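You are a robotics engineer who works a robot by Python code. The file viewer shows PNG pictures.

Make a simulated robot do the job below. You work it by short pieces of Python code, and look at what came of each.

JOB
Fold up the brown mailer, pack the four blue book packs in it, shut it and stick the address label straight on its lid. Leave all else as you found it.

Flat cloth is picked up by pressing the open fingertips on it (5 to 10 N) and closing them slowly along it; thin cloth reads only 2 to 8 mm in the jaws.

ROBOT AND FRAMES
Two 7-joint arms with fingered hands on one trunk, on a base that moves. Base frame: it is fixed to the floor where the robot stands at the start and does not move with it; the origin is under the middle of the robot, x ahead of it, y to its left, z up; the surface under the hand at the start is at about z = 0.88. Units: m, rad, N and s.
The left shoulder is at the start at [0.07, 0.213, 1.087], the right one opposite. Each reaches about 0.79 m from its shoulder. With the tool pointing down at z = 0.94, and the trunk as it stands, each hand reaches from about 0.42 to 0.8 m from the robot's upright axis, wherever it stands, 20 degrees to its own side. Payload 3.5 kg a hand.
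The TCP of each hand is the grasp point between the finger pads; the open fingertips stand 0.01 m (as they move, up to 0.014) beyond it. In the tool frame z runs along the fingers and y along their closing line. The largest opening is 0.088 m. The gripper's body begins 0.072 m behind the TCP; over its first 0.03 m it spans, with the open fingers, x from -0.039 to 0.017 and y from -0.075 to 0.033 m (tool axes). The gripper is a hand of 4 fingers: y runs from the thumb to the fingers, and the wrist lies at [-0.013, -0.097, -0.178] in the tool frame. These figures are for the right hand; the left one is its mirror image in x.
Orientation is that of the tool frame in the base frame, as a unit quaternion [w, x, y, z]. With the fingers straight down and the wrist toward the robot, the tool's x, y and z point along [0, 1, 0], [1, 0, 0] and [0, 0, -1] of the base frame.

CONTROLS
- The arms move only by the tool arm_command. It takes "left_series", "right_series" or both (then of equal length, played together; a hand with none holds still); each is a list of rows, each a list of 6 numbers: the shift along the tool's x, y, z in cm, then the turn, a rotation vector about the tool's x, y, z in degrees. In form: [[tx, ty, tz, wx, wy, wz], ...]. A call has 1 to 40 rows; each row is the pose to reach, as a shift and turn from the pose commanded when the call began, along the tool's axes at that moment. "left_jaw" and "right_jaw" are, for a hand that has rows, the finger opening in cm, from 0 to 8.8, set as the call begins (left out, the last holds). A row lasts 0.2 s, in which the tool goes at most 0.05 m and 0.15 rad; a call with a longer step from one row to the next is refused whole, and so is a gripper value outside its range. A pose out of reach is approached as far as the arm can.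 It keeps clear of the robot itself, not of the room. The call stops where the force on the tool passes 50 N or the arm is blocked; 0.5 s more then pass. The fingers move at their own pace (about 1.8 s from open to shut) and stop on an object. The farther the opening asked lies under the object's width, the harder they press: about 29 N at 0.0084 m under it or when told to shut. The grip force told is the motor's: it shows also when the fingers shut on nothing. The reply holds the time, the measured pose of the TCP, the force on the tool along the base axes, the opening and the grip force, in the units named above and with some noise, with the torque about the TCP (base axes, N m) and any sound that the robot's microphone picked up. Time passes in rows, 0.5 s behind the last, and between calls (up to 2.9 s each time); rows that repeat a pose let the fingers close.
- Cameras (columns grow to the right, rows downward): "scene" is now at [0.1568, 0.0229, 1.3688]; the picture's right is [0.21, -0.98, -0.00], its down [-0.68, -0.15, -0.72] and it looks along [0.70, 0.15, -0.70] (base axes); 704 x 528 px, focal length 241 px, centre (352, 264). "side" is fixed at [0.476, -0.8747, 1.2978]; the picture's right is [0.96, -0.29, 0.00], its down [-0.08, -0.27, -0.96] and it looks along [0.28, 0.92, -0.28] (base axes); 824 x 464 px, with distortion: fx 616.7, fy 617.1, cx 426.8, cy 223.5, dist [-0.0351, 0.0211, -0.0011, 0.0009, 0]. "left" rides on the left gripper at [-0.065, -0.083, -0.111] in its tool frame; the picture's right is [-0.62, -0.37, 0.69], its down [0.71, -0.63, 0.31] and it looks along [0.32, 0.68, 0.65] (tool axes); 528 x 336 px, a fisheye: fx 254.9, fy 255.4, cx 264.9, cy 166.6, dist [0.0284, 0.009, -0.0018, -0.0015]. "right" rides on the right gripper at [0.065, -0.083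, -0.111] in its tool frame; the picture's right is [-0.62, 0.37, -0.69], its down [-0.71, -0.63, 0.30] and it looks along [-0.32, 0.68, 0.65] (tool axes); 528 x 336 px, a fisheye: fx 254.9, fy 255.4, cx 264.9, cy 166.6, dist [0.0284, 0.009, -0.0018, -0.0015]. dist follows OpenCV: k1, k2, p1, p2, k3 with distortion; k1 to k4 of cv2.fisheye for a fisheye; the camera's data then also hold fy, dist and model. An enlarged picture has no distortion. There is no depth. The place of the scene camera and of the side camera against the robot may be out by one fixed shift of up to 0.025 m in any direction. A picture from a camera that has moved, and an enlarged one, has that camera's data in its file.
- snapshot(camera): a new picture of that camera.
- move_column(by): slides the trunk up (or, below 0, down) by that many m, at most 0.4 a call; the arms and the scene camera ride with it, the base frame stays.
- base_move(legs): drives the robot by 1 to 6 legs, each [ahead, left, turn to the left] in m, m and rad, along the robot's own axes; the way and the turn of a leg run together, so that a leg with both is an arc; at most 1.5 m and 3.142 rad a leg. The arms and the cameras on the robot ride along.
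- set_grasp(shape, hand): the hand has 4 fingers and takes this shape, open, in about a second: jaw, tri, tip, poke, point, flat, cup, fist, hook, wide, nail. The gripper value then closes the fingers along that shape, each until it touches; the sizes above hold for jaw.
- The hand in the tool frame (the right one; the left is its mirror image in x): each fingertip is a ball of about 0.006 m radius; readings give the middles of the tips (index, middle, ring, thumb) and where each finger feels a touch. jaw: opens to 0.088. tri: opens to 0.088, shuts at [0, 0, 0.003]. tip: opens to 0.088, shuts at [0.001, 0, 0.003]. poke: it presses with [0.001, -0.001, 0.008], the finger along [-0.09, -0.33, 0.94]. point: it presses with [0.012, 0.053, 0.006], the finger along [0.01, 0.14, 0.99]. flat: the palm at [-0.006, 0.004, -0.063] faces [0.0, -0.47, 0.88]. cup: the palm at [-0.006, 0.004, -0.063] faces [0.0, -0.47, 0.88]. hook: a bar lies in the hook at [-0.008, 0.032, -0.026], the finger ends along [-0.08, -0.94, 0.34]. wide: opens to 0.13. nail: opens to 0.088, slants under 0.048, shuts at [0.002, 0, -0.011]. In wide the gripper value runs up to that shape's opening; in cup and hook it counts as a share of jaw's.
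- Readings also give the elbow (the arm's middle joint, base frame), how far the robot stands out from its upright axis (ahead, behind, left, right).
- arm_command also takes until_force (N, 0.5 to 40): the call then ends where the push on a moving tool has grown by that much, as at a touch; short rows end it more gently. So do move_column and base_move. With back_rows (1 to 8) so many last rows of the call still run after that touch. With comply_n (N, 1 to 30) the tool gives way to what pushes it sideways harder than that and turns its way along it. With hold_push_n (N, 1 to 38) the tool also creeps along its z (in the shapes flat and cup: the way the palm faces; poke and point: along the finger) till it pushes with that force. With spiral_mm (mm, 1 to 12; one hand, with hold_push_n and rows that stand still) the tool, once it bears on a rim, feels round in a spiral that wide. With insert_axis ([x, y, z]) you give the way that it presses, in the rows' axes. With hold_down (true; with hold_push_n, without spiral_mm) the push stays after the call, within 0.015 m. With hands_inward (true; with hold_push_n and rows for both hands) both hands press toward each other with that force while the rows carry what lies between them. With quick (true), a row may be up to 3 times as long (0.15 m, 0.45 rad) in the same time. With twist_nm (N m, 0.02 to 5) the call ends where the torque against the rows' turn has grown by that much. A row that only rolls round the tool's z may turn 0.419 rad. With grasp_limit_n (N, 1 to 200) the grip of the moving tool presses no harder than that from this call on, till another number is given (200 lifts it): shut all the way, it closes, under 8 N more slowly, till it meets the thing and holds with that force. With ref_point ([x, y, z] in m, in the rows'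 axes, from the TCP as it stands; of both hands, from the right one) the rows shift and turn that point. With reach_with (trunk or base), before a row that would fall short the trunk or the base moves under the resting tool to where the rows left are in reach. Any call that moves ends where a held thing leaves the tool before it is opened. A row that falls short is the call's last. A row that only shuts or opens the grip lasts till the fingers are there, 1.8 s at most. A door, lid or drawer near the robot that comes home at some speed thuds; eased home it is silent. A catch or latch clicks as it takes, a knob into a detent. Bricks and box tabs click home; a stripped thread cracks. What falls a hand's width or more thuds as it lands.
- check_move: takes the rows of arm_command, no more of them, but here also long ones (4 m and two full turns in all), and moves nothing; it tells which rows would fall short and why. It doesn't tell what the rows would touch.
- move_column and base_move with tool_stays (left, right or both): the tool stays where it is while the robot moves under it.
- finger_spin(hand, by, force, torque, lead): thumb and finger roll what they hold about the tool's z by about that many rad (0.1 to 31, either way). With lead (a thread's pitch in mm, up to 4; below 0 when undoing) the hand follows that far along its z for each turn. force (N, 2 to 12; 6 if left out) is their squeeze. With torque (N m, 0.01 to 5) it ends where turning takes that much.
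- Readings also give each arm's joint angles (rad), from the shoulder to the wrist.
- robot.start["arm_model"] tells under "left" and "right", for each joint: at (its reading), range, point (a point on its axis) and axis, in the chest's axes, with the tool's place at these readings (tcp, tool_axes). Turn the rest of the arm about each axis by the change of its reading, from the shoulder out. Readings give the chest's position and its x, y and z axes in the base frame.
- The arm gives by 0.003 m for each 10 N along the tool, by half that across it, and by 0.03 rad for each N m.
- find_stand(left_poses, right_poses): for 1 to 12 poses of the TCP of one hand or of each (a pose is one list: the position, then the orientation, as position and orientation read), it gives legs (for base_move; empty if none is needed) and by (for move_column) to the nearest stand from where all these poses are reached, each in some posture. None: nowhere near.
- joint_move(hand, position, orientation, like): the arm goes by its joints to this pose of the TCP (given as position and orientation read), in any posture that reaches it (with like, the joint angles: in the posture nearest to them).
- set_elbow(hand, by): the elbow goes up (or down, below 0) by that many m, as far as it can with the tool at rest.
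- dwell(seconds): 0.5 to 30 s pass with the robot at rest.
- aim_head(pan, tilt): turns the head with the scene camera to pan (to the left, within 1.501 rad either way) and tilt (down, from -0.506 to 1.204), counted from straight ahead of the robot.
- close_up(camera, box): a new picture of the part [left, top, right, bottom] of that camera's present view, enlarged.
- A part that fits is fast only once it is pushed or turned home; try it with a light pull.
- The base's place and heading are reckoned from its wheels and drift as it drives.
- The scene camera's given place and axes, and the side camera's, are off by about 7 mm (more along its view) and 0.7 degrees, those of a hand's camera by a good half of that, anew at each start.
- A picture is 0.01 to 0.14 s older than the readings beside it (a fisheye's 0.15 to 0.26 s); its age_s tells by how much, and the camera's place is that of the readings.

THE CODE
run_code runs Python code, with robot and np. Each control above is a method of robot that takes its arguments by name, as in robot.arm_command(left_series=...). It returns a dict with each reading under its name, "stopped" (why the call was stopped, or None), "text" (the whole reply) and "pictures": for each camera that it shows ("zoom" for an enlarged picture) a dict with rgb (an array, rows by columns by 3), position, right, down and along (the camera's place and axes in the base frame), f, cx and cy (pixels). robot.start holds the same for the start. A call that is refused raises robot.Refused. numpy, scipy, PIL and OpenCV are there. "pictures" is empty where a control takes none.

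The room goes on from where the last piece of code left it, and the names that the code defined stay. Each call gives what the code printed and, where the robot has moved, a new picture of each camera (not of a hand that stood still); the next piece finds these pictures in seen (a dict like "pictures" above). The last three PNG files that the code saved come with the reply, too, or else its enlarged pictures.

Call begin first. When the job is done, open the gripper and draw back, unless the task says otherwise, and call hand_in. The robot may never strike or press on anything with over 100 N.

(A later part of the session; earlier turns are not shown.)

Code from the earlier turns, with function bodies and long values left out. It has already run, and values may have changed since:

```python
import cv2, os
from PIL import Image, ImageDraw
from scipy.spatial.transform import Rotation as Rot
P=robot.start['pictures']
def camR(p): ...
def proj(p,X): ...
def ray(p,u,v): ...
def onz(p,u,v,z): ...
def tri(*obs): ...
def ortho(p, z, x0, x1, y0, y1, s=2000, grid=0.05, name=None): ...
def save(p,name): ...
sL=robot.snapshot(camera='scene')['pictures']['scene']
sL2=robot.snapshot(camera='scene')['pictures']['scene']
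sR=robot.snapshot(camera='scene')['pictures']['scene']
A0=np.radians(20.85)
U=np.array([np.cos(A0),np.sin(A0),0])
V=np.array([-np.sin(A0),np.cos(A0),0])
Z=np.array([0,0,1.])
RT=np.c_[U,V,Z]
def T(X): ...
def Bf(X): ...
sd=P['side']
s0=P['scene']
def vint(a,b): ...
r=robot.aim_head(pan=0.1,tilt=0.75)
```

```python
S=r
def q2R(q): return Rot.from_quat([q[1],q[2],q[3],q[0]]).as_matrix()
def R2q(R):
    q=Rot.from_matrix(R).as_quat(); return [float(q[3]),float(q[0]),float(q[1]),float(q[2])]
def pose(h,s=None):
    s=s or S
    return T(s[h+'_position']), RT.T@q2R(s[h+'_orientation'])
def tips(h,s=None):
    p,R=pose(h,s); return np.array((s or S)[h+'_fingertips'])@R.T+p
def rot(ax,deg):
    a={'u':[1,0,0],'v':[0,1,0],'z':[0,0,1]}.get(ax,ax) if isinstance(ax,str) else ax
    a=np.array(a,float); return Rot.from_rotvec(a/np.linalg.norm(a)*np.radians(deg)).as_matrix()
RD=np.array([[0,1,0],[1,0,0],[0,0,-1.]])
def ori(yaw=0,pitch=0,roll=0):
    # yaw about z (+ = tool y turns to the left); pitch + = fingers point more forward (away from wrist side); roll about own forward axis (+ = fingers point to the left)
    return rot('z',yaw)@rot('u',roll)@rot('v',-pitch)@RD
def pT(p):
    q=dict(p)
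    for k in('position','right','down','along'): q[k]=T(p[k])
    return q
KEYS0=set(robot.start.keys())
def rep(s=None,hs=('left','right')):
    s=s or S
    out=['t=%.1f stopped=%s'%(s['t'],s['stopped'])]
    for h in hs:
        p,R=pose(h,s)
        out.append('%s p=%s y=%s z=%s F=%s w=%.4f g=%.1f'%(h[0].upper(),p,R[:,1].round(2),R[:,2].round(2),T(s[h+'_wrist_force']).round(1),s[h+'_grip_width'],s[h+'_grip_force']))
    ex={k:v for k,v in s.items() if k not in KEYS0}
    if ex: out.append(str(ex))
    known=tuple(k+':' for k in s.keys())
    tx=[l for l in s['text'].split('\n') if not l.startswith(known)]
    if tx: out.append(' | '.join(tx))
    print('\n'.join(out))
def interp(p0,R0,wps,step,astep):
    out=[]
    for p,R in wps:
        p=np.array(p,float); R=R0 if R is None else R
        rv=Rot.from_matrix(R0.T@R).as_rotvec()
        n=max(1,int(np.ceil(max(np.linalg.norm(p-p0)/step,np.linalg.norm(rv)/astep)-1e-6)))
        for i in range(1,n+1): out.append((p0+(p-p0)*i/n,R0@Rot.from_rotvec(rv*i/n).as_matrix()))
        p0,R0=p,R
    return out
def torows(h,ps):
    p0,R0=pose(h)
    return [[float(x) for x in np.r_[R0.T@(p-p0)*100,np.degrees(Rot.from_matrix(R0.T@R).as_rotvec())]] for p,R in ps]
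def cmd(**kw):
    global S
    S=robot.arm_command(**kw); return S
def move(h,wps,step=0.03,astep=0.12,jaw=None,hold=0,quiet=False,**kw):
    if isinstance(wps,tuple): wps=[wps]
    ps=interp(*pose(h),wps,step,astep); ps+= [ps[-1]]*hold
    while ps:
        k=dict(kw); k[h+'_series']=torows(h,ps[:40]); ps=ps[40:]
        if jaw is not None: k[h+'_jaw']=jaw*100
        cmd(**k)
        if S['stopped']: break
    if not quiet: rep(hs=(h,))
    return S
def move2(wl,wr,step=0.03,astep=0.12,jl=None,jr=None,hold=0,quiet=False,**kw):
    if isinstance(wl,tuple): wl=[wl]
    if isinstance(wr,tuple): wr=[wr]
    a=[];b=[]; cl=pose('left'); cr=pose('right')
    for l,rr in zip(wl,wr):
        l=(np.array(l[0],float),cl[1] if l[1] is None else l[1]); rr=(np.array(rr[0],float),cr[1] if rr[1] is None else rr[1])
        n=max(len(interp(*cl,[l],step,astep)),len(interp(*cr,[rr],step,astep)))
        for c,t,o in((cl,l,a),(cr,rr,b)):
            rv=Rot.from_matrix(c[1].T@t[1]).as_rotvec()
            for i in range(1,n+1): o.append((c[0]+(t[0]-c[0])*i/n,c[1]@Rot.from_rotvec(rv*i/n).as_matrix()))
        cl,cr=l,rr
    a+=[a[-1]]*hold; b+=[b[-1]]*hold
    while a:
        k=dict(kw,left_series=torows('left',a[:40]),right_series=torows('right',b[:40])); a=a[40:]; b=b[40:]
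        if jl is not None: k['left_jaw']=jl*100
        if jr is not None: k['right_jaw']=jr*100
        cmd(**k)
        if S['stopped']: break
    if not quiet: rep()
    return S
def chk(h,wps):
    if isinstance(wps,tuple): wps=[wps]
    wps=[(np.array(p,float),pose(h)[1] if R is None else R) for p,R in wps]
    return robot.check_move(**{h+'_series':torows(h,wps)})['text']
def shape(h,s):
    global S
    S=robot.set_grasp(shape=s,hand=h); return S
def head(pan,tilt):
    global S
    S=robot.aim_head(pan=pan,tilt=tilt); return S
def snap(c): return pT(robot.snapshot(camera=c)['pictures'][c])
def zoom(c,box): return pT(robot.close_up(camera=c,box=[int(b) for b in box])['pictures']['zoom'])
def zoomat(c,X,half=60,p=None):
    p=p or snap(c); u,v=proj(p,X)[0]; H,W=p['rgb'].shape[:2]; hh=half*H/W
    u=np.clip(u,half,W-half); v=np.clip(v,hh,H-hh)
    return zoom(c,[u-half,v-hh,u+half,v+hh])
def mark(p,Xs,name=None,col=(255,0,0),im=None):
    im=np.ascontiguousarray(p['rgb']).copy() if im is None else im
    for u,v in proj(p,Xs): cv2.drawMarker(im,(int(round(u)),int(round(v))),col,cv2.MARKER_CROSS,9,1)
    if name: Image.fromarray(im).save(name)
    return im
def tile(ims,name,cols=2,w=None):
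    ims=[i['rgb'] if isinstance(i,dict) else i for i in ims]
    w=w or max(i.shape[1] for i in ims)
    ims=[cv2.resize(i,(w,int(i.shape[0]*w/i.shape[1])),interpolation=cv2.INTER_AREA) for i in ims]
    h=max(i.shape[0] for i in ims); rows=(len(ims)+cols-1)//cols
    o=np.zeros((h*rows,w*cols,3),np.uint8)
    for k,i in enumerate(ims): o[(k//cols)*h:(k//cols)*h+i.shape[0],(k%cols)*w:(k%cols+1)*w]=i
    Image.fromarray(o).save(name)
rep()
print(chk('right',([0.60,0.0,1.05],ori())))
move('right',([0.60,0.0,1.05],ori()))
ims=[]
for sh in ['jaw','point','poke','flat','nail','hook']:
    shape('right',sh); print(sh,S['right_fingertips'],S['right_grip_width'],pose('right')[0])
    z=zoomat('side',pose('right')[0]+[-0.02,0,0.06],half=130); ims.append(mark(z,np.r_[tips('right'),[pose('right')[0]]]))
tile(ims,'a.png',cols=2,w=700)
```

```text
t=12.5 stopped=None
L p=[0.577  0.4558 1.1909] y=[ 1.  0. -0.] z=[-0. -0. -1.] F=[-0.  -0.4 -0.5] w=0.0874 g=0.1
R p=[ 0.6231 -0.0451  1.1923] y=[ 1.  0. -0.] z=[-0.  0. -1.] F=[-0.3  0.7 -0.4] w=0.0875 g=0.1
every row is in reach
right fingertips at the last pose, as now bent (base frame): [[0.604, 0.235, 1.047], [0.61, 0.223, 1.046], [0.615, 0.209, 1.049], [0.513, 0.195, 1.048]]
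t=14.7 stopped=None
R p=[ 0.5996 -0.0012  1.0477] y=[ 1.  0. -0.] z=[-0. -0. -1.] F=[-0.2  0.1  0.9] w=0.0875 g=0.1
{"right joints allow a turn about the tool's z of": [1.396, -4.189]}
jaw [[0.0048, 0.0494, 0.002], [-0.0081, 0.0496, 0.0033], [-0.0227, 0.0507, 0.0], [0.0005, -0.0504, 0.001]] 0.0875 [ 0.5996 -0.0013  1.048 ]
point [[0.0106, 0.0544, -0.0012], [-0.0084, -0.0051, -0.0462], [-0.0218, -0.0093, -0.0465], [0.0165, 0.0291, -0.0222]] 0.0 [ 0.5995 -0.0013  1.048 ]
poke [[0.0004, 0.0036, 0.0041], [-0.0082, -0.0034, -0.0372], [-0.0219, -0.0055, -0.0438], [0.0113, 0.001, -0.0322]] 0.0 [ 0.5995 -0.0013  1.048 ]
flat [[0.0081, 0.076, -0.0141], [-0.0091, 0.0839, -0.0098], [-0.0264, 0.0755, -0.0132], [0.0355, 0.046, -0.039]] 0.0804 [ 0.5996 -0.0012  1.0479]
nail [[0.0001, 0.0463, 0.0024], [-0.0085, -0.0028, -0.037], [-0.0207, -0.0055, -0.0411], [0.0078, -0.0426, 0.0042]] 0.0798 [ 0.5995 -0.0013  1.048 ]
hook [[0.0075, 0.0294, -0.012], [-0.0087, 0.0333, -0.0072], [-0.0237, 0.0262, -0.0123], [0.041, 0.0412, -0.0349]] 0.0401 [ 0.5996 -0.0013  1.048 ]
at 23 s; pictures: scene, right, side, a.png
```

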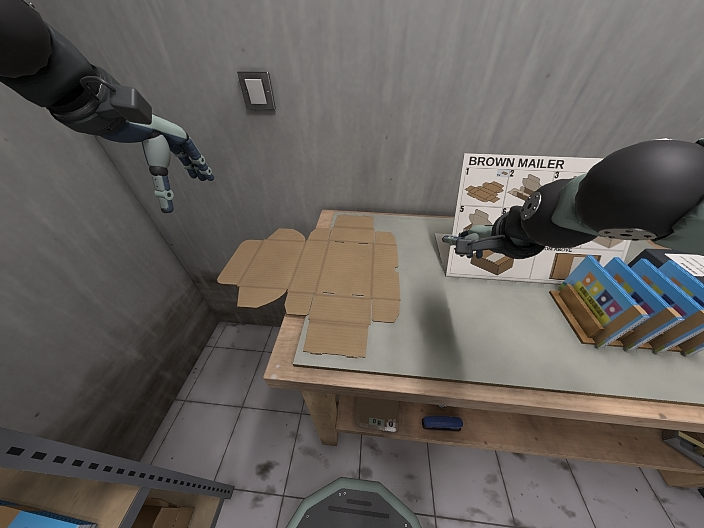

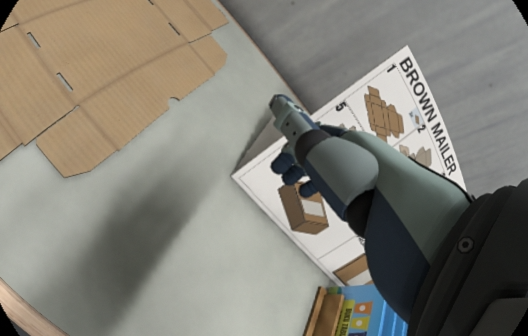

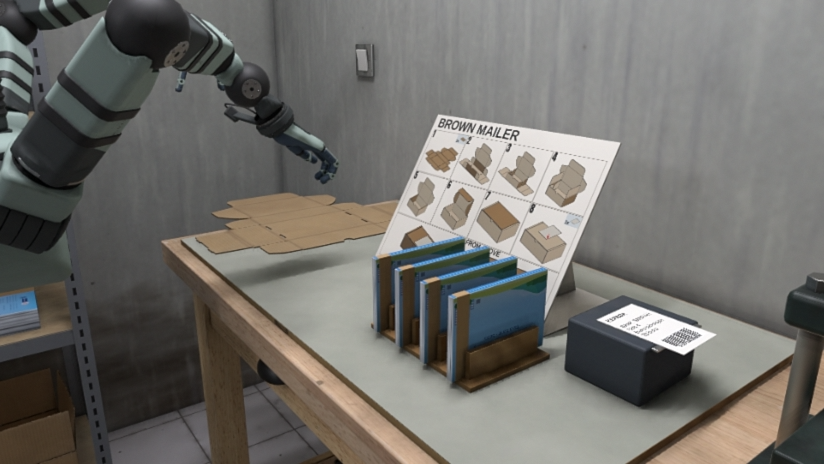

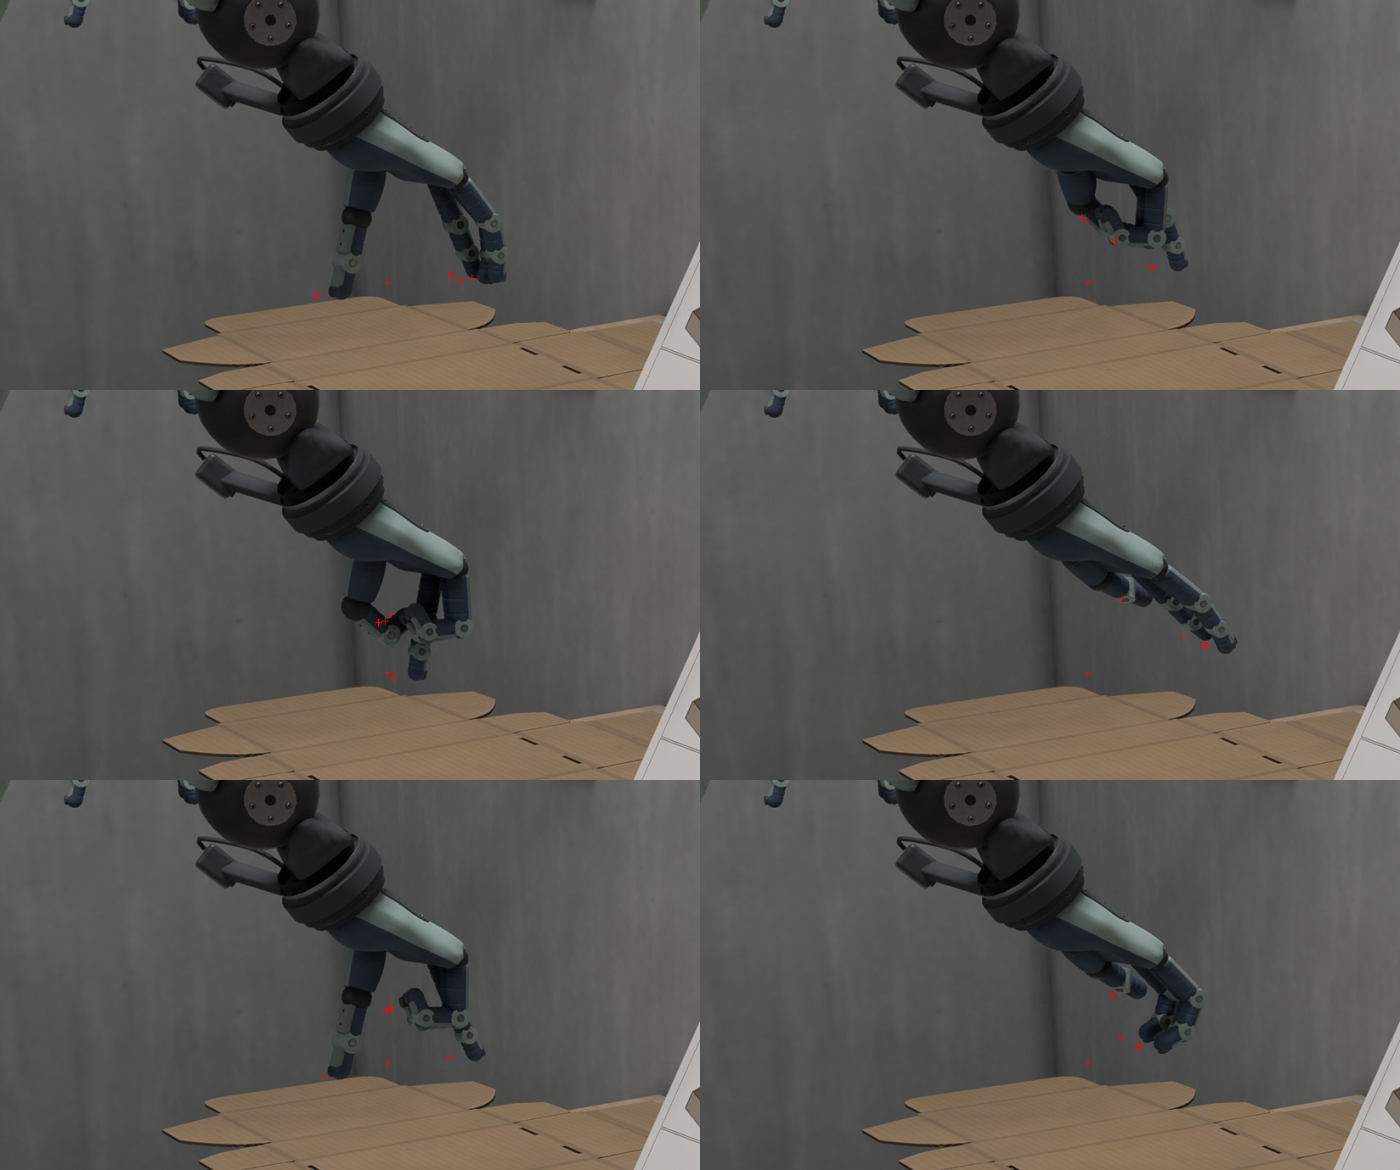

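```python
shape('right','poke')
move('right',([0.60,0.02,0.915],ori()))
move('right',([0.60,0.02,0.87],ori()),step=0.002,until_force=2.0)
print(tips('right')[0], S['text'])
S=robot.dwell(seconds=1.0); rep(hs=('right',)); print(tips('right')[0])
z=zoomat('side',tips('right')[0],half=70); z2=zoomat('scene',tips('right')[0],half=58)
tile([mark(z,tips('right')[:1]),mark(z2,tips('right')[:1])],'a.png',w=700)
move('right',([0.60,0.02,1.0],ori()))
```

```text
t=25.6 stopped=None
R p=[0.5981 0.0204 0.9148] y=[ 1.   -0.01  0.01] z=[ 0.01 -0.   -1.  ] F=[0.2 0.2 1. ] w=0.0000 g=0.0
{"right joints allow a turn about the tool's z of": [1.745, -3.84]}
t=28.1 stopped=stopped in row 10 (right hand): the force on the tool changed by as much as was asked; the commanded pose now lies on the row's line, as far along as the tool got
R p=[0.6033 0.0207 0.9018] y=[ 1.   -0.01  0.01] z=[ 0.01 -0.   -1.  ] F=[ 0.1 -0.5  0.8] w=0.0000 g=0.1
{'right_touch': [[0.0042, 0.0036, 0.0096], None, None, None], "right joints allow a turn about the tool's z of": [1.745, -3.84], 'stopped in row 10 (right hand)': "the force on the tool changed by as much as was asked; the commanded pose now lies on the row's line, as far along as the tool got"}
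[0.6036 0.0223 0.8993] t: 28.1
left_position: [0.3772, 0.6316, 1.1907]
left_orientation: [0.0, 0.566, 0.824, -0.002]
left_wrist_force: [0.2, 0.2, -0.1]
left_wrist_torque: [-0.01, -0.03, -0.01]
left_grip_width: 0.0874
left_grip_force: 0.1
left_shape: jaw
left_fingertips: [[-0.0052, 0.0486, 0.0017], [0.0094, 0.0499, 0.0035], [0.024, 0.05, -0.0001], [-0.0002, -0.05, 0.0006]]
left_joint angles: [2.965, 0.663, 0.714, 1.581, 1.227, -0.564, -0.806]
left_elbow: [0.0292, 0.5849, 1.3228]
right_position: [0.5564, 0.2341, 0.9018]
right_orientation: [0.003, 0.57, 0.822, 0.002]
right_wrist_force: [0.3, -0.4, 0.8]
right_wrist_torque: [0.0, -0.03, 0.01]
right_grip_width: 0.0
right_grip_force: 0.1
right_shape: poke
right_fingertips: [[0.0016, 0.0003, 0.0025], [-0.0062, -0.0033, -0.0398], [-0.0212, -0.0056, -0.046], [0.005, -0.0024, -0.0336]]
right_touch: [[0.0042, 0.0036, 0.0096], -, -, -]
right_joint angles: [2.292, 0.473, 0.855, 2.096, 0.937, 0.269, -0.052]
right_elbow: [0.4255, -0.0214, 1.2514]
right joints allow a turn about the tool's z of: [1.745, -3.84]
trunk travel left (down, up): [-0.65, 0.19]
robot x, y, heading: [0.0388, 0.1844, 0.367]
stands out: [0.541, 0.265, 0.459, 0.4]
chest position: [0.0421, 0.1818, 1.0869]
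chest axes: [[0.9333, 0.3591, -0.0027], [-0.3591, 0.9333, -0.0005], [0.0024, 0.0014, 1.0]]
head pan, tilt: [0.099, 0.752]
stopped in row 10 (right hand): the force on the tool changed by as much as was asked; the commanded pose now lies on the row's line, as far along as the tool got
t=29.1 stopped=None
R p=[0.603  0.0212 0.9014] y=[ 1.   -0.01  0.  ] z=[ 0. -0. -1.] F=[-0.  -0.3 -0.7] w=0.0000 g=0.0
{'left_mean force': [-0.26, 0.31, 0.26], 'right_mean force': [-0.26, -0.15, -0.02]}
[0.6016 0.0231 0.8991]
t=30.6 stopped=None
R p=[0.6002 0.02   0.9981] y=[ 1.  0. -0.] z=[-0. -0. -1.] F=[-0.2  0.4 -0.8] w=0.0000 g=0.1
{"right joints allow a turn about the tool's z of": [1.396, -4.014]}
at 31 s; pictures: scene, right, side, a.png
```

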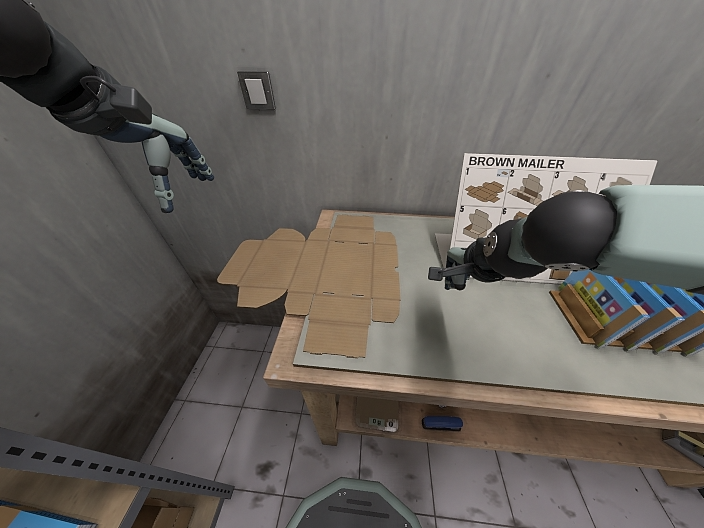

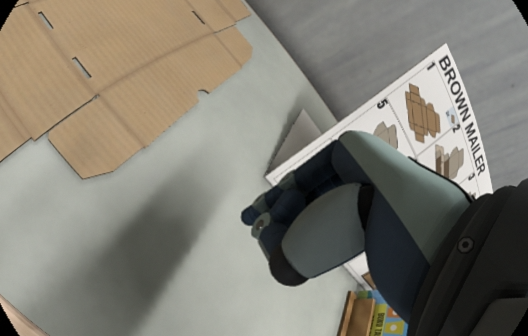

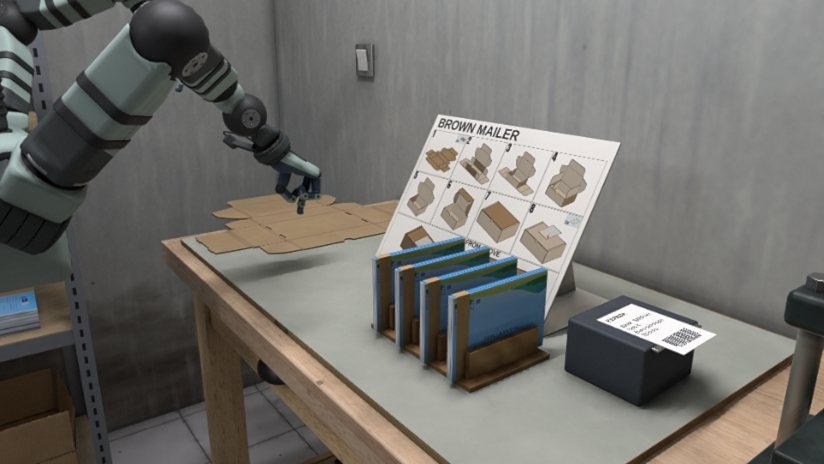

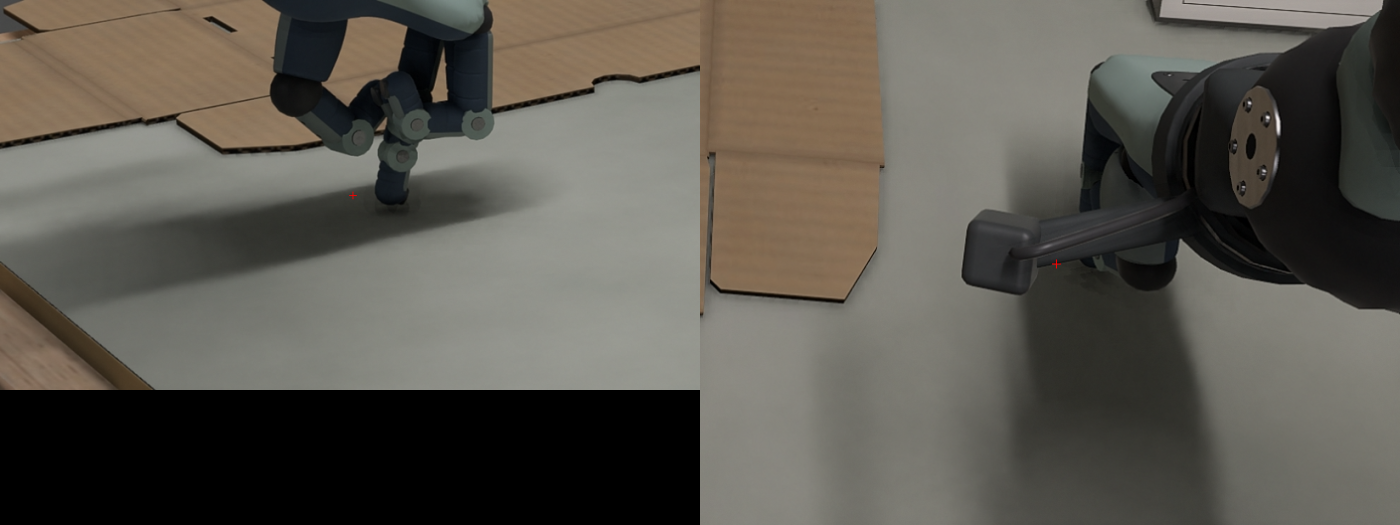

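```python
ZM=0.892
def rep(s=None,hs=('left','right')):
    s=s or S
    st=s['stopped']; st=None if st is None else st.replace("; the commanded pose now lies on the row's line, as far along as the tool got",'').replace('the force on the tool changed by as much as was asked','until_force')
    out=['t=%.1f stopped=%s'%(s['t'],st)]
    for h in hs:
        p,R=pose(h,s)
        l='%s p=%s y=%s z=%s F=%s w=%.4f g=%.1f'%(h[0].upper(),p,R[:,1].round(2),R[:,2].round(2),T(s[h+'_wrist_force']).round(1),s[h+'_grip_width'],s[h+'_grip_force'])
        if h+'_mean force' in s: l+=' mF=%s'%T(s[h+'_mean force']).round(2)
        if h+'_touch' in s: l+=' touch='+str([None if t is None else [round(float(x),3) for x in (p+R@np.array(t))] for t in s[h+'_touch']])
        out.append(l)
    skip=tuple(k+':' for k in KEYS0)+('left_touch','right_touch','left_mean force','right_mean force','left joints allow','right joints allow')
    tx=[l for l in s['text'].split('\n') if not l.startswith(skip) and not (s['stopped'] and l.startswith(s['stopped'][:20]))]
    if tx: out.append('   '+' | '.join(tx))
    print('\n'.join(out))
CARD=np.array([0.81,-0.2,1.0]); BL=np.array([0.76,0.24,0.895])
views=[]
def grab(c,targets,half):
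    p=snap(c); H,W=p['rgb'].shape[:2]
    for nm,X in targets:
        u,v=proj(p,X)[0]
        if (np.array(X)-p['position'])@p['along']<0.05 or not(20<u<W-20 and 20<v<H-20): continue
        z=zoomat(c,X,half=half,p=p); z['cam']=c; z['tg']=nm; z['Rc']=camR(p); views.append(z)
TG=[('card',CARD),('blank',BL)]
shape('right','fist'); shape('left','fist')
move('right',([0.55,-0.25,1.2],ori()),quiet=True)
for pan,tilt in[(0.1,0.75),(-0.5,0.6),(0.5,0.5),(-0.1,1.05),(-0.2,0.3)]:
    head(pan,tilt); robot.dwell(seconds=0.5); grab('scene',TG,125)
grab('side',TG,170)
head(0.0,0.75)
for p,o in [([0.60,0.05,1.05],ori()),([0.62,0.05,1.08],ori(40)),([0.62,0.0,1.08],ori(65,10)),([0.6,-0.05,1.12],ori(-25,10)),([0.62,0.10,1.05],ori(20,25,20)),([0.6,0.05,1.05],ori(25,-10,-20)),([0.55,-0.15,1.15],ori(0,20,0))]:
    print(chk('right',(p,o))[:60].replace('\n',' ')); move('right',(p,o),quiet=True,hold=3); grab('right',TG,150)
move('right',([0.55,-0.25,1.2],ori()),quiet=True)
for p,o in [([0.60,0.3,1.05],ori()),([0.62,0.25,1.08],ori(-40)),([0.62,0.2,1.08],ori(-65,10)),([0.6,0.2,1.12],ori(20,10)),([0.62,0.20,1.05],ori(-20,25,-20)),([0.6,0.2,1.05],ori(-25,-10,20)),([0.62,0.38,1.05],ori(-10,10,0))]:
    print(chk('left',(p,o))[:60].replace('\n',' ')); move('left',(p,o),quiet=True,hold=3); grab('left',TG,150)
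move('left',([0.55,0.45,1.15],ori()))
print([(v['cam'],v['tg']) for v in views])
tile([v for v in views],'a.png',cols=7,w=220)
```

```text
right hand would fall short: row 1 (row 1: the arm would mee
every row is in reach right fingertips at the last pose, as 
every row is in reach right fingertips at the last pose, as 
every row is in reach right fingertips at the last pose, as 
every row is in reach right fingertips at the last pose, as 
every row is in reach right fingertips at the last pose, as 
every row is in reach right fingertips at the last pose, as 
every row is in reach left fingertips at the last pose, as n
every row is in reach left fingertips at the last pose, as n
every row is in reach left fingertips at the last pose, as n
every row is in reach left fingertips at the last pose, as n
every row is in reach left fingertips at the last pose, as n
every row is in reach left fingertips at the last pose, as n
every row is in reach left fingertips at the last pose, as n
t=88.7 stopped=None
L p=[0.5503 0.4497 1.1506] y=[ 1.  0. -0.] z=[-0.  0. -1.] F=[-0.6  0.6  0.8] w=0.0000 g=0.0
[('scene', 'card'), ('scene', 'blank'), ('scene', 'card'), ('scene', 'blank'), ('scene', 'blank'), ('scene', 'card'), ('scene', 'blank'), ('scene', 'card'), ('scene', 'blank'), ('side', 'card'), ('side', 'blank'), ('right', 'card'), ('right', 'blank'), ('right', 'blank'), ('right', 'card'), ('right', 'card'), ('right', 'blank'), ('right', 'card'), ('right', 'card'), ('right', 'blank'), ('left', 'blank'), ('left', 'blank'), ('left', 'card'), ('left', 'blank'), ('left', 'blank'), ('left', 'card'), ('left', 'blank'), ('left', 'blank'), ('left', 'blank')]
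at 89 s; pictures: scene, right, left, side, a.png
```

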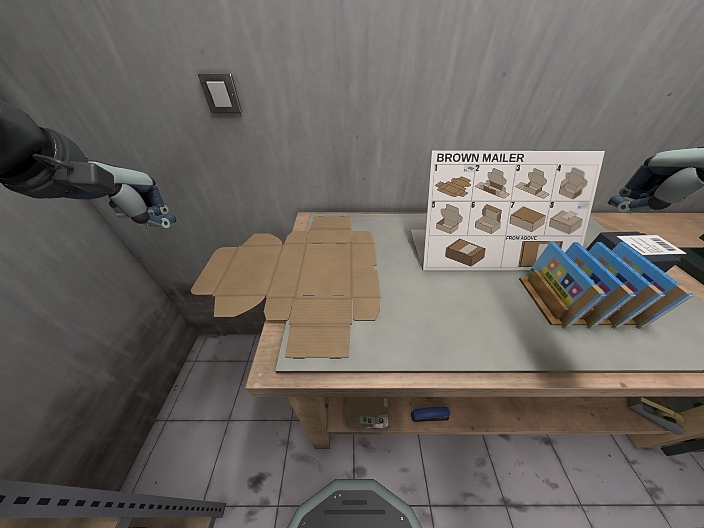

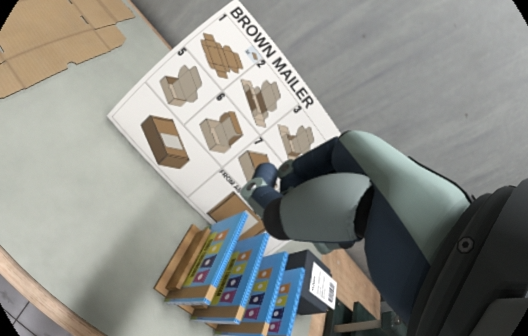

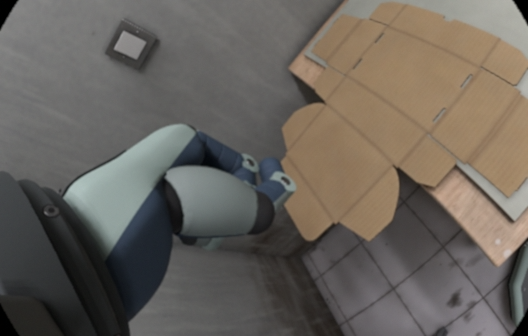

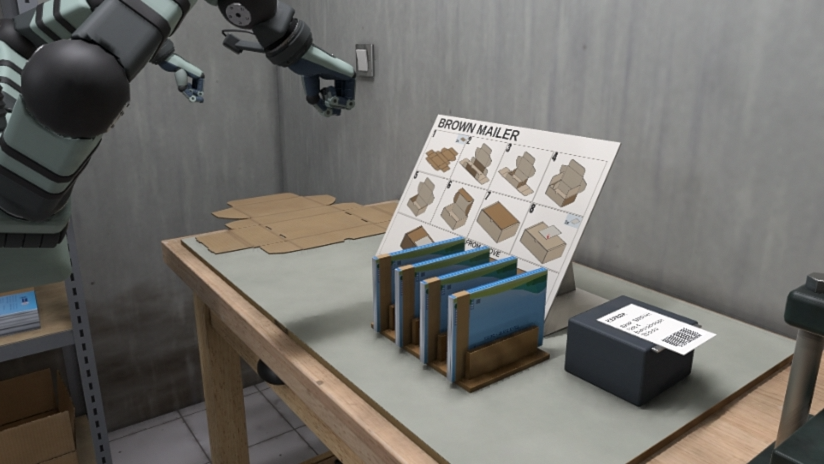

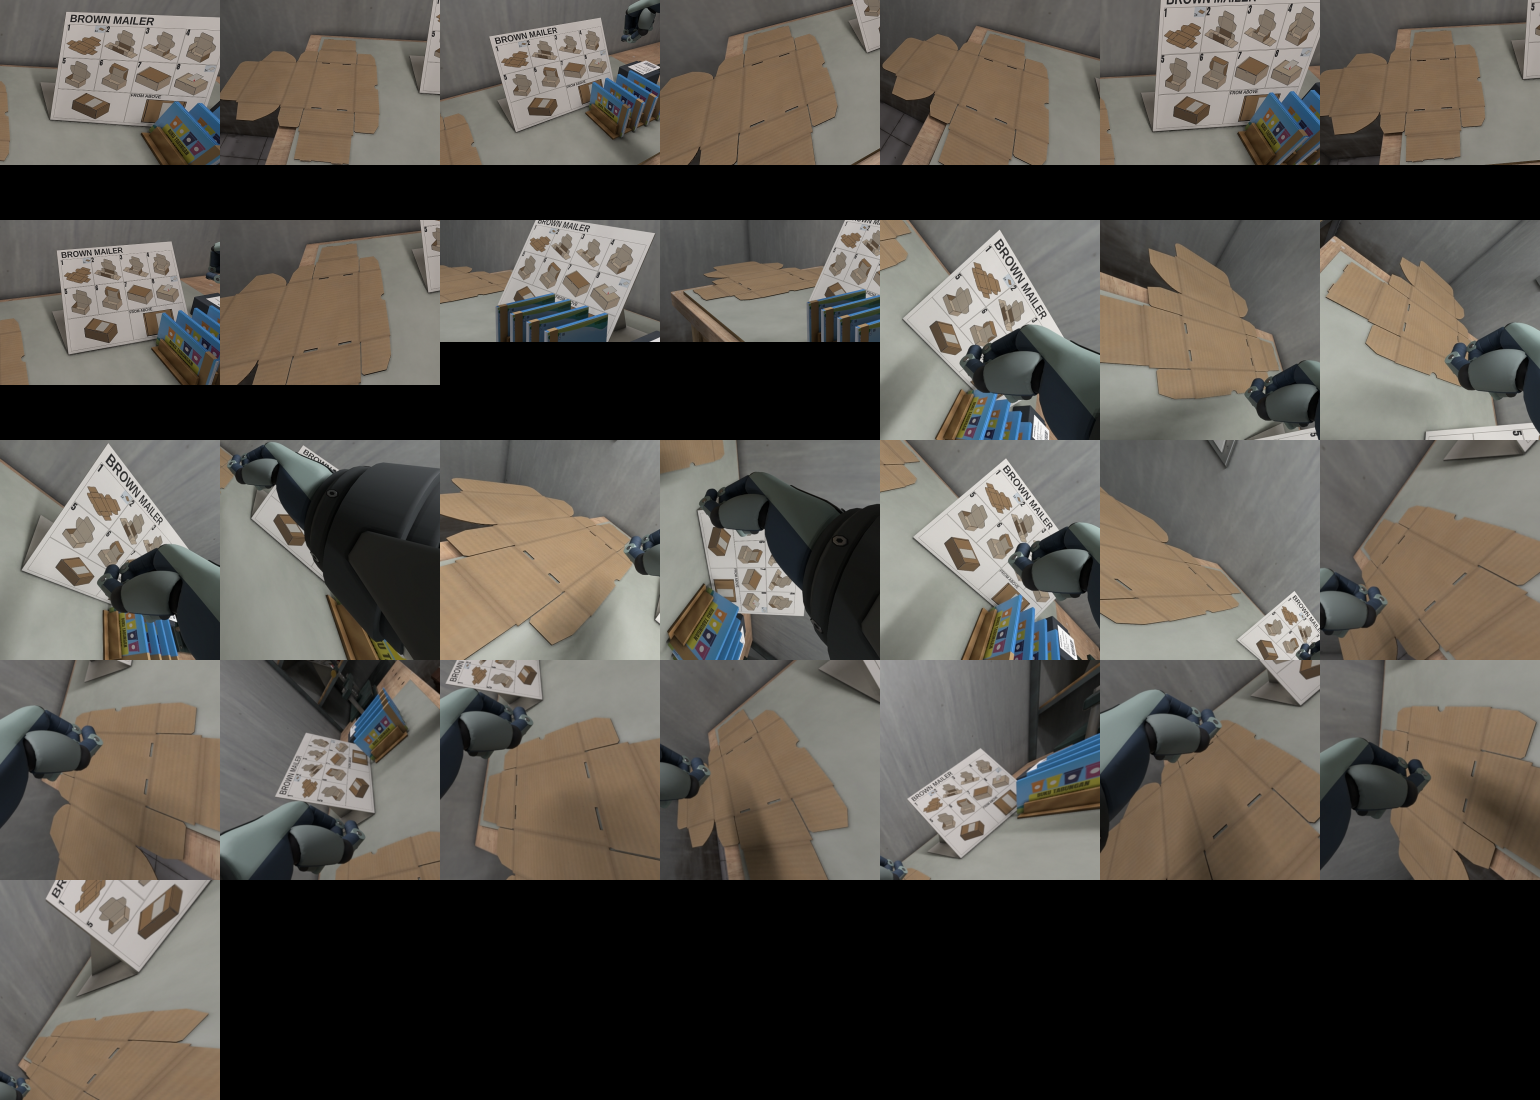

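```python
from scipy.optimize import least_squares
CAL={c:np.zeros(6) for c in('scene','side','left','right')}; CAL['shift']=np.zeros(3)
def corr(p,cal=None,cam=None):
    cal=cal or CAL; c=cam or p['cam']; Rc=p['Rc'] if 'Rc' in p else camR(p); d=cal[c]
    Q=Rot.from_rotvec(Rc.T@d[3:]).as_matrix()
    q=dict(p); q['position']=p['position']+Rc.T@d[:3]+(cal['shift'] if c=='scene' else 0)
    for k in('right','down','along'): q[k]=Q@p[k]
    return q
def rect(p,O,e1,e2,W,H,s):
    a,b=np.meshgrid(np.arange(W),np.arange(H))
    X=O+np.outer(a.ravel()/s,e1)+np.outer(b.ravel()/s,e2)
    uv=proj(p,X).astype(np.float32)
    return cv2.remap(np.ascontiguousarray(p['rgb']),uv[:,0].reshape(H,W),uv[:,1].reshape(H,W),cv2.INTER_CUBIC)
s1=pT(seen['scene']); sdT=pT(seen['side'])
cTL,_=tri((s1,431,150),(sdT,437,114)); cTR,_=tri((s1,604,151),(sdT,621,143)); cBL=onz(s1,423,270,0.892)
print(cTL,cTR,cBL)
def gr(im):
    g=cv2.cvtColor(im,cv2.COLOR_RGB2GRAY).astype(np.float32); return cv2.GaussianBlur(g,(0,0),1.0)
def matchall(planes,srch,thr=0.8):
    obs=[];pts=[]
    for (O,e1,e2,W,H,s,ref,hw,nf) in planes:
        ims=[gr(rect(corr(v),O,e1,e2,W,H,s)) for v in views]
        g0=ims[ref]
        mask=cv2.erode((g0>1).astype(np.uint8),np.ones((41,41),np.uint8))
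        fs=cv2.goodFeaturesToTrack(g0,nf,0.02,18,mask=mask,blockSize=7)[:,0].astype(int)
        for x,y in fs:
            if not(hw<=x<W-hw and hw<=y<H-hw): continue
            t=g0[y-hw:y+hw+1,x-hw:x+hw+1]; o=[]
            for i,g in enumerate(ims):
                x0,y0=max(0,x-hw-srch),max(0,y-hw-srch); w=g[y0:y+hw+srch+1,x0:x+hw+srch+1]
                m=cv2.matchTemplate(w,t,cv2.TM_CCOEFF_NORMED); _,mx,_,(a,b)=cv2.minMaxLoc(m)
                if mx<thr or a in(0,m.shape[1]-1) or b in(0,m.shape[0]-1) or w[b:b+2*hw+1,a:a+2*hw+1].min()<1: continue
                da=0.5*(m[b,a-1]-m[b,a+1])/(m[b,a-1]-2*mx+m[b,a+1]); db=0.5*(m[b-1,a]-m[b+1,a])/(m[b-1,a]-2*mx+m[b+1,a])
                X=O+e1*(x0+a+da+hw)/s+e2*(y0+b+db+hw)/s
                o.append((i,proj(corr(views[i]),X)[0]))
            if len(o)>=5:
                obs+=[(len(pts),i,uv) for i,uv in o]; pts.append(O+e1*x/s+e2*y/s)
    return obs,np.array(pts)
def solve(obs,pts,fs=0.001):
    n=len(pts); names=['scene','side','left','right']
    pi=np.array([o[0] for o in obs]); vi=np.array([o[1] for o in obs])
    dc=np.array([[(o[2][0]-views[o[1]]['cx'])/views[o[1]]['f'],(o[2][1]-views[o[1]]['cy'])/views[o[1]]['f'],1] for o in obs]); dc/=np.linalg.norm(dc,axis=1)[:,None]
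    Wt=np.ones(len(obs))
    def unp(x):
        cal={c:x[6*k:6*k+6] for k,c in enumerate(names)}; cal['shift']=x[24:27]; return cal
    def res(x,full=False):
        cal=unp(x); cv=[corr(v,cal) for v in views]
        O=np.array([c['position'] for c in cv])[vi]; Rm=np.array([camR(c) for c in cv])[vi]
        D=np.einsum('nij,ni->nj',Rm,dc); D/=np.linalg.norm(D,axis=1)[:,None]
        M=(np.eye(3)-D[:,:,None]*D[:,None,:]); MW=M*Wt[:,None,None]
        A=np.zeros((n,3,3)); b=np.zeros((n,3)); np.add.at(A,pi,MW); np.add.at(b,pi,np.einsum('nij,nj->ni',MW,O))
        X=np.linalg.solve(A+1e-9*np.eye(3),b[:,:,None])[:,:,0]
        e=np.einsum('nij,nj->ni',M,X[pi]-O)
        if full: return X,np.linalg.norm(e,axis=1)
        pr=np.r_[x[:3]/0.007,x[3:6]/0.012,x[6:9]/0.02,x[9:12]/0.012,x[12:15]/0.004,x[15:18]/0.008,x[18:21]/0.004,x[21:24]/0.008,x[24:27]/0.015]*0.002
        return np.r_[(e*np.sqrt(Wt)[:,None]).ravel(),pr]
    x=np.r_[np.concatenate([CAL[c] for c in names]),CAL['shift']]
    for f in [0.01,0.005,0.003,0.002,0.001,0.001,fs,fs]:
        X,e=res(x,True); Wt=1/(1+(e/f)**2)**2+1e-6
        x=least_squares(res,x,max_nfev=6).x
    X,e=res(x,True)
    CAL.update(unp(x))
    print('n',n,len(obs),'median err mm',np.median(e)*1000)
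    print([ (views[i]['cam'][0:2],int((vi==i).sum()),round(float(np.median(e[vi==i]))*1000,1)) for i in range(len(views)) if (vi==i).any()])
    for k in CAL: print(k,CAL[k])
    return X,e
e1=(cTR-cTL)/np.linalg.norm(cTR-cTL); e2=cBL-cTL; e2-=e1*(e2@e1); e2/=np.linalg.norm(e2)
planes=[(cTL-0.02*e1-0.02*e2,e1,e2,460,340,1000,0,16,80),(np.array([1.08,0.36,0.895]),np.array([0,-1.,0]),np.array([-1.,0,0]),340,640,1000,6,16,50)]
obs,pts=matchall(planes,35); X,e=solve(obs,pts)
cp=X[pts[:,2]>0.897]; c0=np.median(cp,0); nrm=np.linalg.svd(cp-c0)[2][2]
e1=e1-nrm*(e1@nrm); e1/=np.linalg.norm(e1); e2=e2-nrm*(e2@nrm); e2-=e1*(e2@e1); e2/=np.linalg.norm(e2); O=planes[0][0]-nrm*((planes[0][0]-c0)@nrm)
planes[0]=(O,e1,e2,690,510,1500,0,18,80); planes[1]=(np.array([1.08,0.36,0.895]),np.array([0,-1.,0]),np.array([-1.,0,0]),510,960,1500,6,18,60)
obs,pts=matchall(planes,12); X,e=solve(obs,pts,0.0007)
print('blank z',np.sort(X[np.abs(pts[:,2]-0.895)<1e-6][:,2]))
```

```text
[ 0.8936 -0.0373  1.1645] [ 0.8893 -0.4643  1.1632] [ 0.7495 -0.0427  0.892 ]
n 107 1180 median err mm 0.2235641619755671
[('sc', 81, 0.1), ('sc', 33, 0.2), ('sc', 79, 0.1), ('sc', 32, 0.2), ('sc', 27, 0.2), ('sc', 69, 0.1), ('sc', 33, 0.3), ('sc', 80, 0.1), ('sc', 33, 0.2), ('si', 65, 0.2), ('si', 40, 0.2), ('ri', 41, 0.8), ('ri', 21, 0.6), ('ri', 15, 0.9), ('ri', 46, 0.3), ('ri', 7, 17.8), ('ri', 17, 1.2), ('ri', 44, 0.1), ('ri', 52, 0.3), ('ri', 51, 0.3), ('le', 18, 1.3), ('le', 12, 1.0), ('le', 79, 0.2), ('le', 43, 0.3), ('le', 22, 2.7), ('le', 78, 0.3), ('le', 16, 0.6), ('le', 11, 0.4), ('le', 35, 0.5)]
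scene [-0.0036 -0.0024  0.0066 -0.0091  0.0043 -0.0012]
side [-0.0122 -0.0015  0.0107 -0.0011 -0.0055 -0.0099]
left [-0.002   0.0017 -0.0015 -0.0005 -0.0063  0.0072]
right [ 0.0011 -0.0022 -0.0042  0.0079 -0.0016  0.0003]
shift [ 0.001   0.0092 -0.0092]
n 105 1189 median err mm 0.18742131942924892
[('sc', 78, 0.1), ('sc', 30, 0.2), ('sc', 77, 0.1), ('sc', 31, 0.1), ('sc', 25, 0.1), ('sc', 53, 0.1), ('sc', 31, 0.2), ('sc', 76, 0.1), ('sc', 32, 0.2), ('si', 66, 0.1), ('si', 38, 0.1), ('ri', 49, 0.7), ('ri', 22, 0.6), ('ri', 16, 0.9), ('ri', 55, 0.3), ('ri', 8, 1.6), ('ri', 24, 1.2), ('ri', 32, 0.1), ('ri', 57, 0.3), ('ri', 61, 0.3), ('le', 22, 1.3), ('le', 13, 1.1), ('le', 77, 0.2), ('le', 52, 0.3), ('le', 25, 2.8), ('le', 75, 0.2), ('le', 17, 0.8), ('le', 13, 0.7), ('le', 34, 0.6)]
scene [-0.0036 -0.0024  0.0066 -0.0092  0.0043 -0.0012]
side [-0.0121 -0.0008  0.011  -0.0006 -0.0056 -0.0103]
left [-0.0017  0.0018 -0.0014 -0.0007 -0.0067  0.0074]
right [ 0.0011 -0.0021 -0.004   0.0079 -0.0022  0.0001]
shift [ 0.001   0.0092 -0.0093]
blank z [0.8879 0.8912 0.893  0.8931 0.8932 0.8933 0.8934 0.8936 0.8939 0.8943 0.8944 0.8947 0.8949 0.895  0.8953 0.8954 0.8954 0.8954 0.8954 0.8955 0.8955 0.8955
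 0.8957 0.8957 0.8957 0.8959 0.8959 0.8959 0.8961 0.8964]
at 89 s; pictures: none, as the robot has not moved
```

```python
def fix(p,c,Rc=None):
    q=pT(p); q['cam']=c
    if Rc is not None: q['Rc']=Rc
    return corr(q)
_Rc={}
def snap(c):
    raw=robot.snapshot(camera=c)['pictures'][c]; _Rc[c]=camR(pT(raw)); return fix(raw,c)
def zoom(c,box):
    raw=robot.close_up(camera=c,box=[int(b) for b in box])['pictures']['zoom']
    if c in('left','right'):
        snap(c); return fix(raw,c,_Rc[c])
    return fix(raw,c)
def last(c): return fix(seen[c],c)
za=zoom('scene',[255,205,395,310]); zb=zoom('scene',[255,270,395,375]); zc=zoom('scene',[180,222,320,327])
args=(0.895,0.46,1.06,0.06,0.62)
A=[ortho(z,*args,s=2000,grid=None) for z in(za,zb,zc)]
im=A[0].copy()
for a in A[1:]:
    m=(cv2.erode((im.sum(2)>0).astype(np.uint8),np.ones((7,7),np.uint8))==0); im[m]=a[m]
g=cv2.cvtColor(im,cv2.COLOR_RGB2LAB); g[...,0]=cv2.createCLAHE(3.0,(6,6)).apply(g[...,0]); im=cv2.cvtColor(g,cv2.COLOR_LAB2RGB)
Image.fromarray(im).save('a.png')
```

```text
at 89 s; pictures: a.png
```

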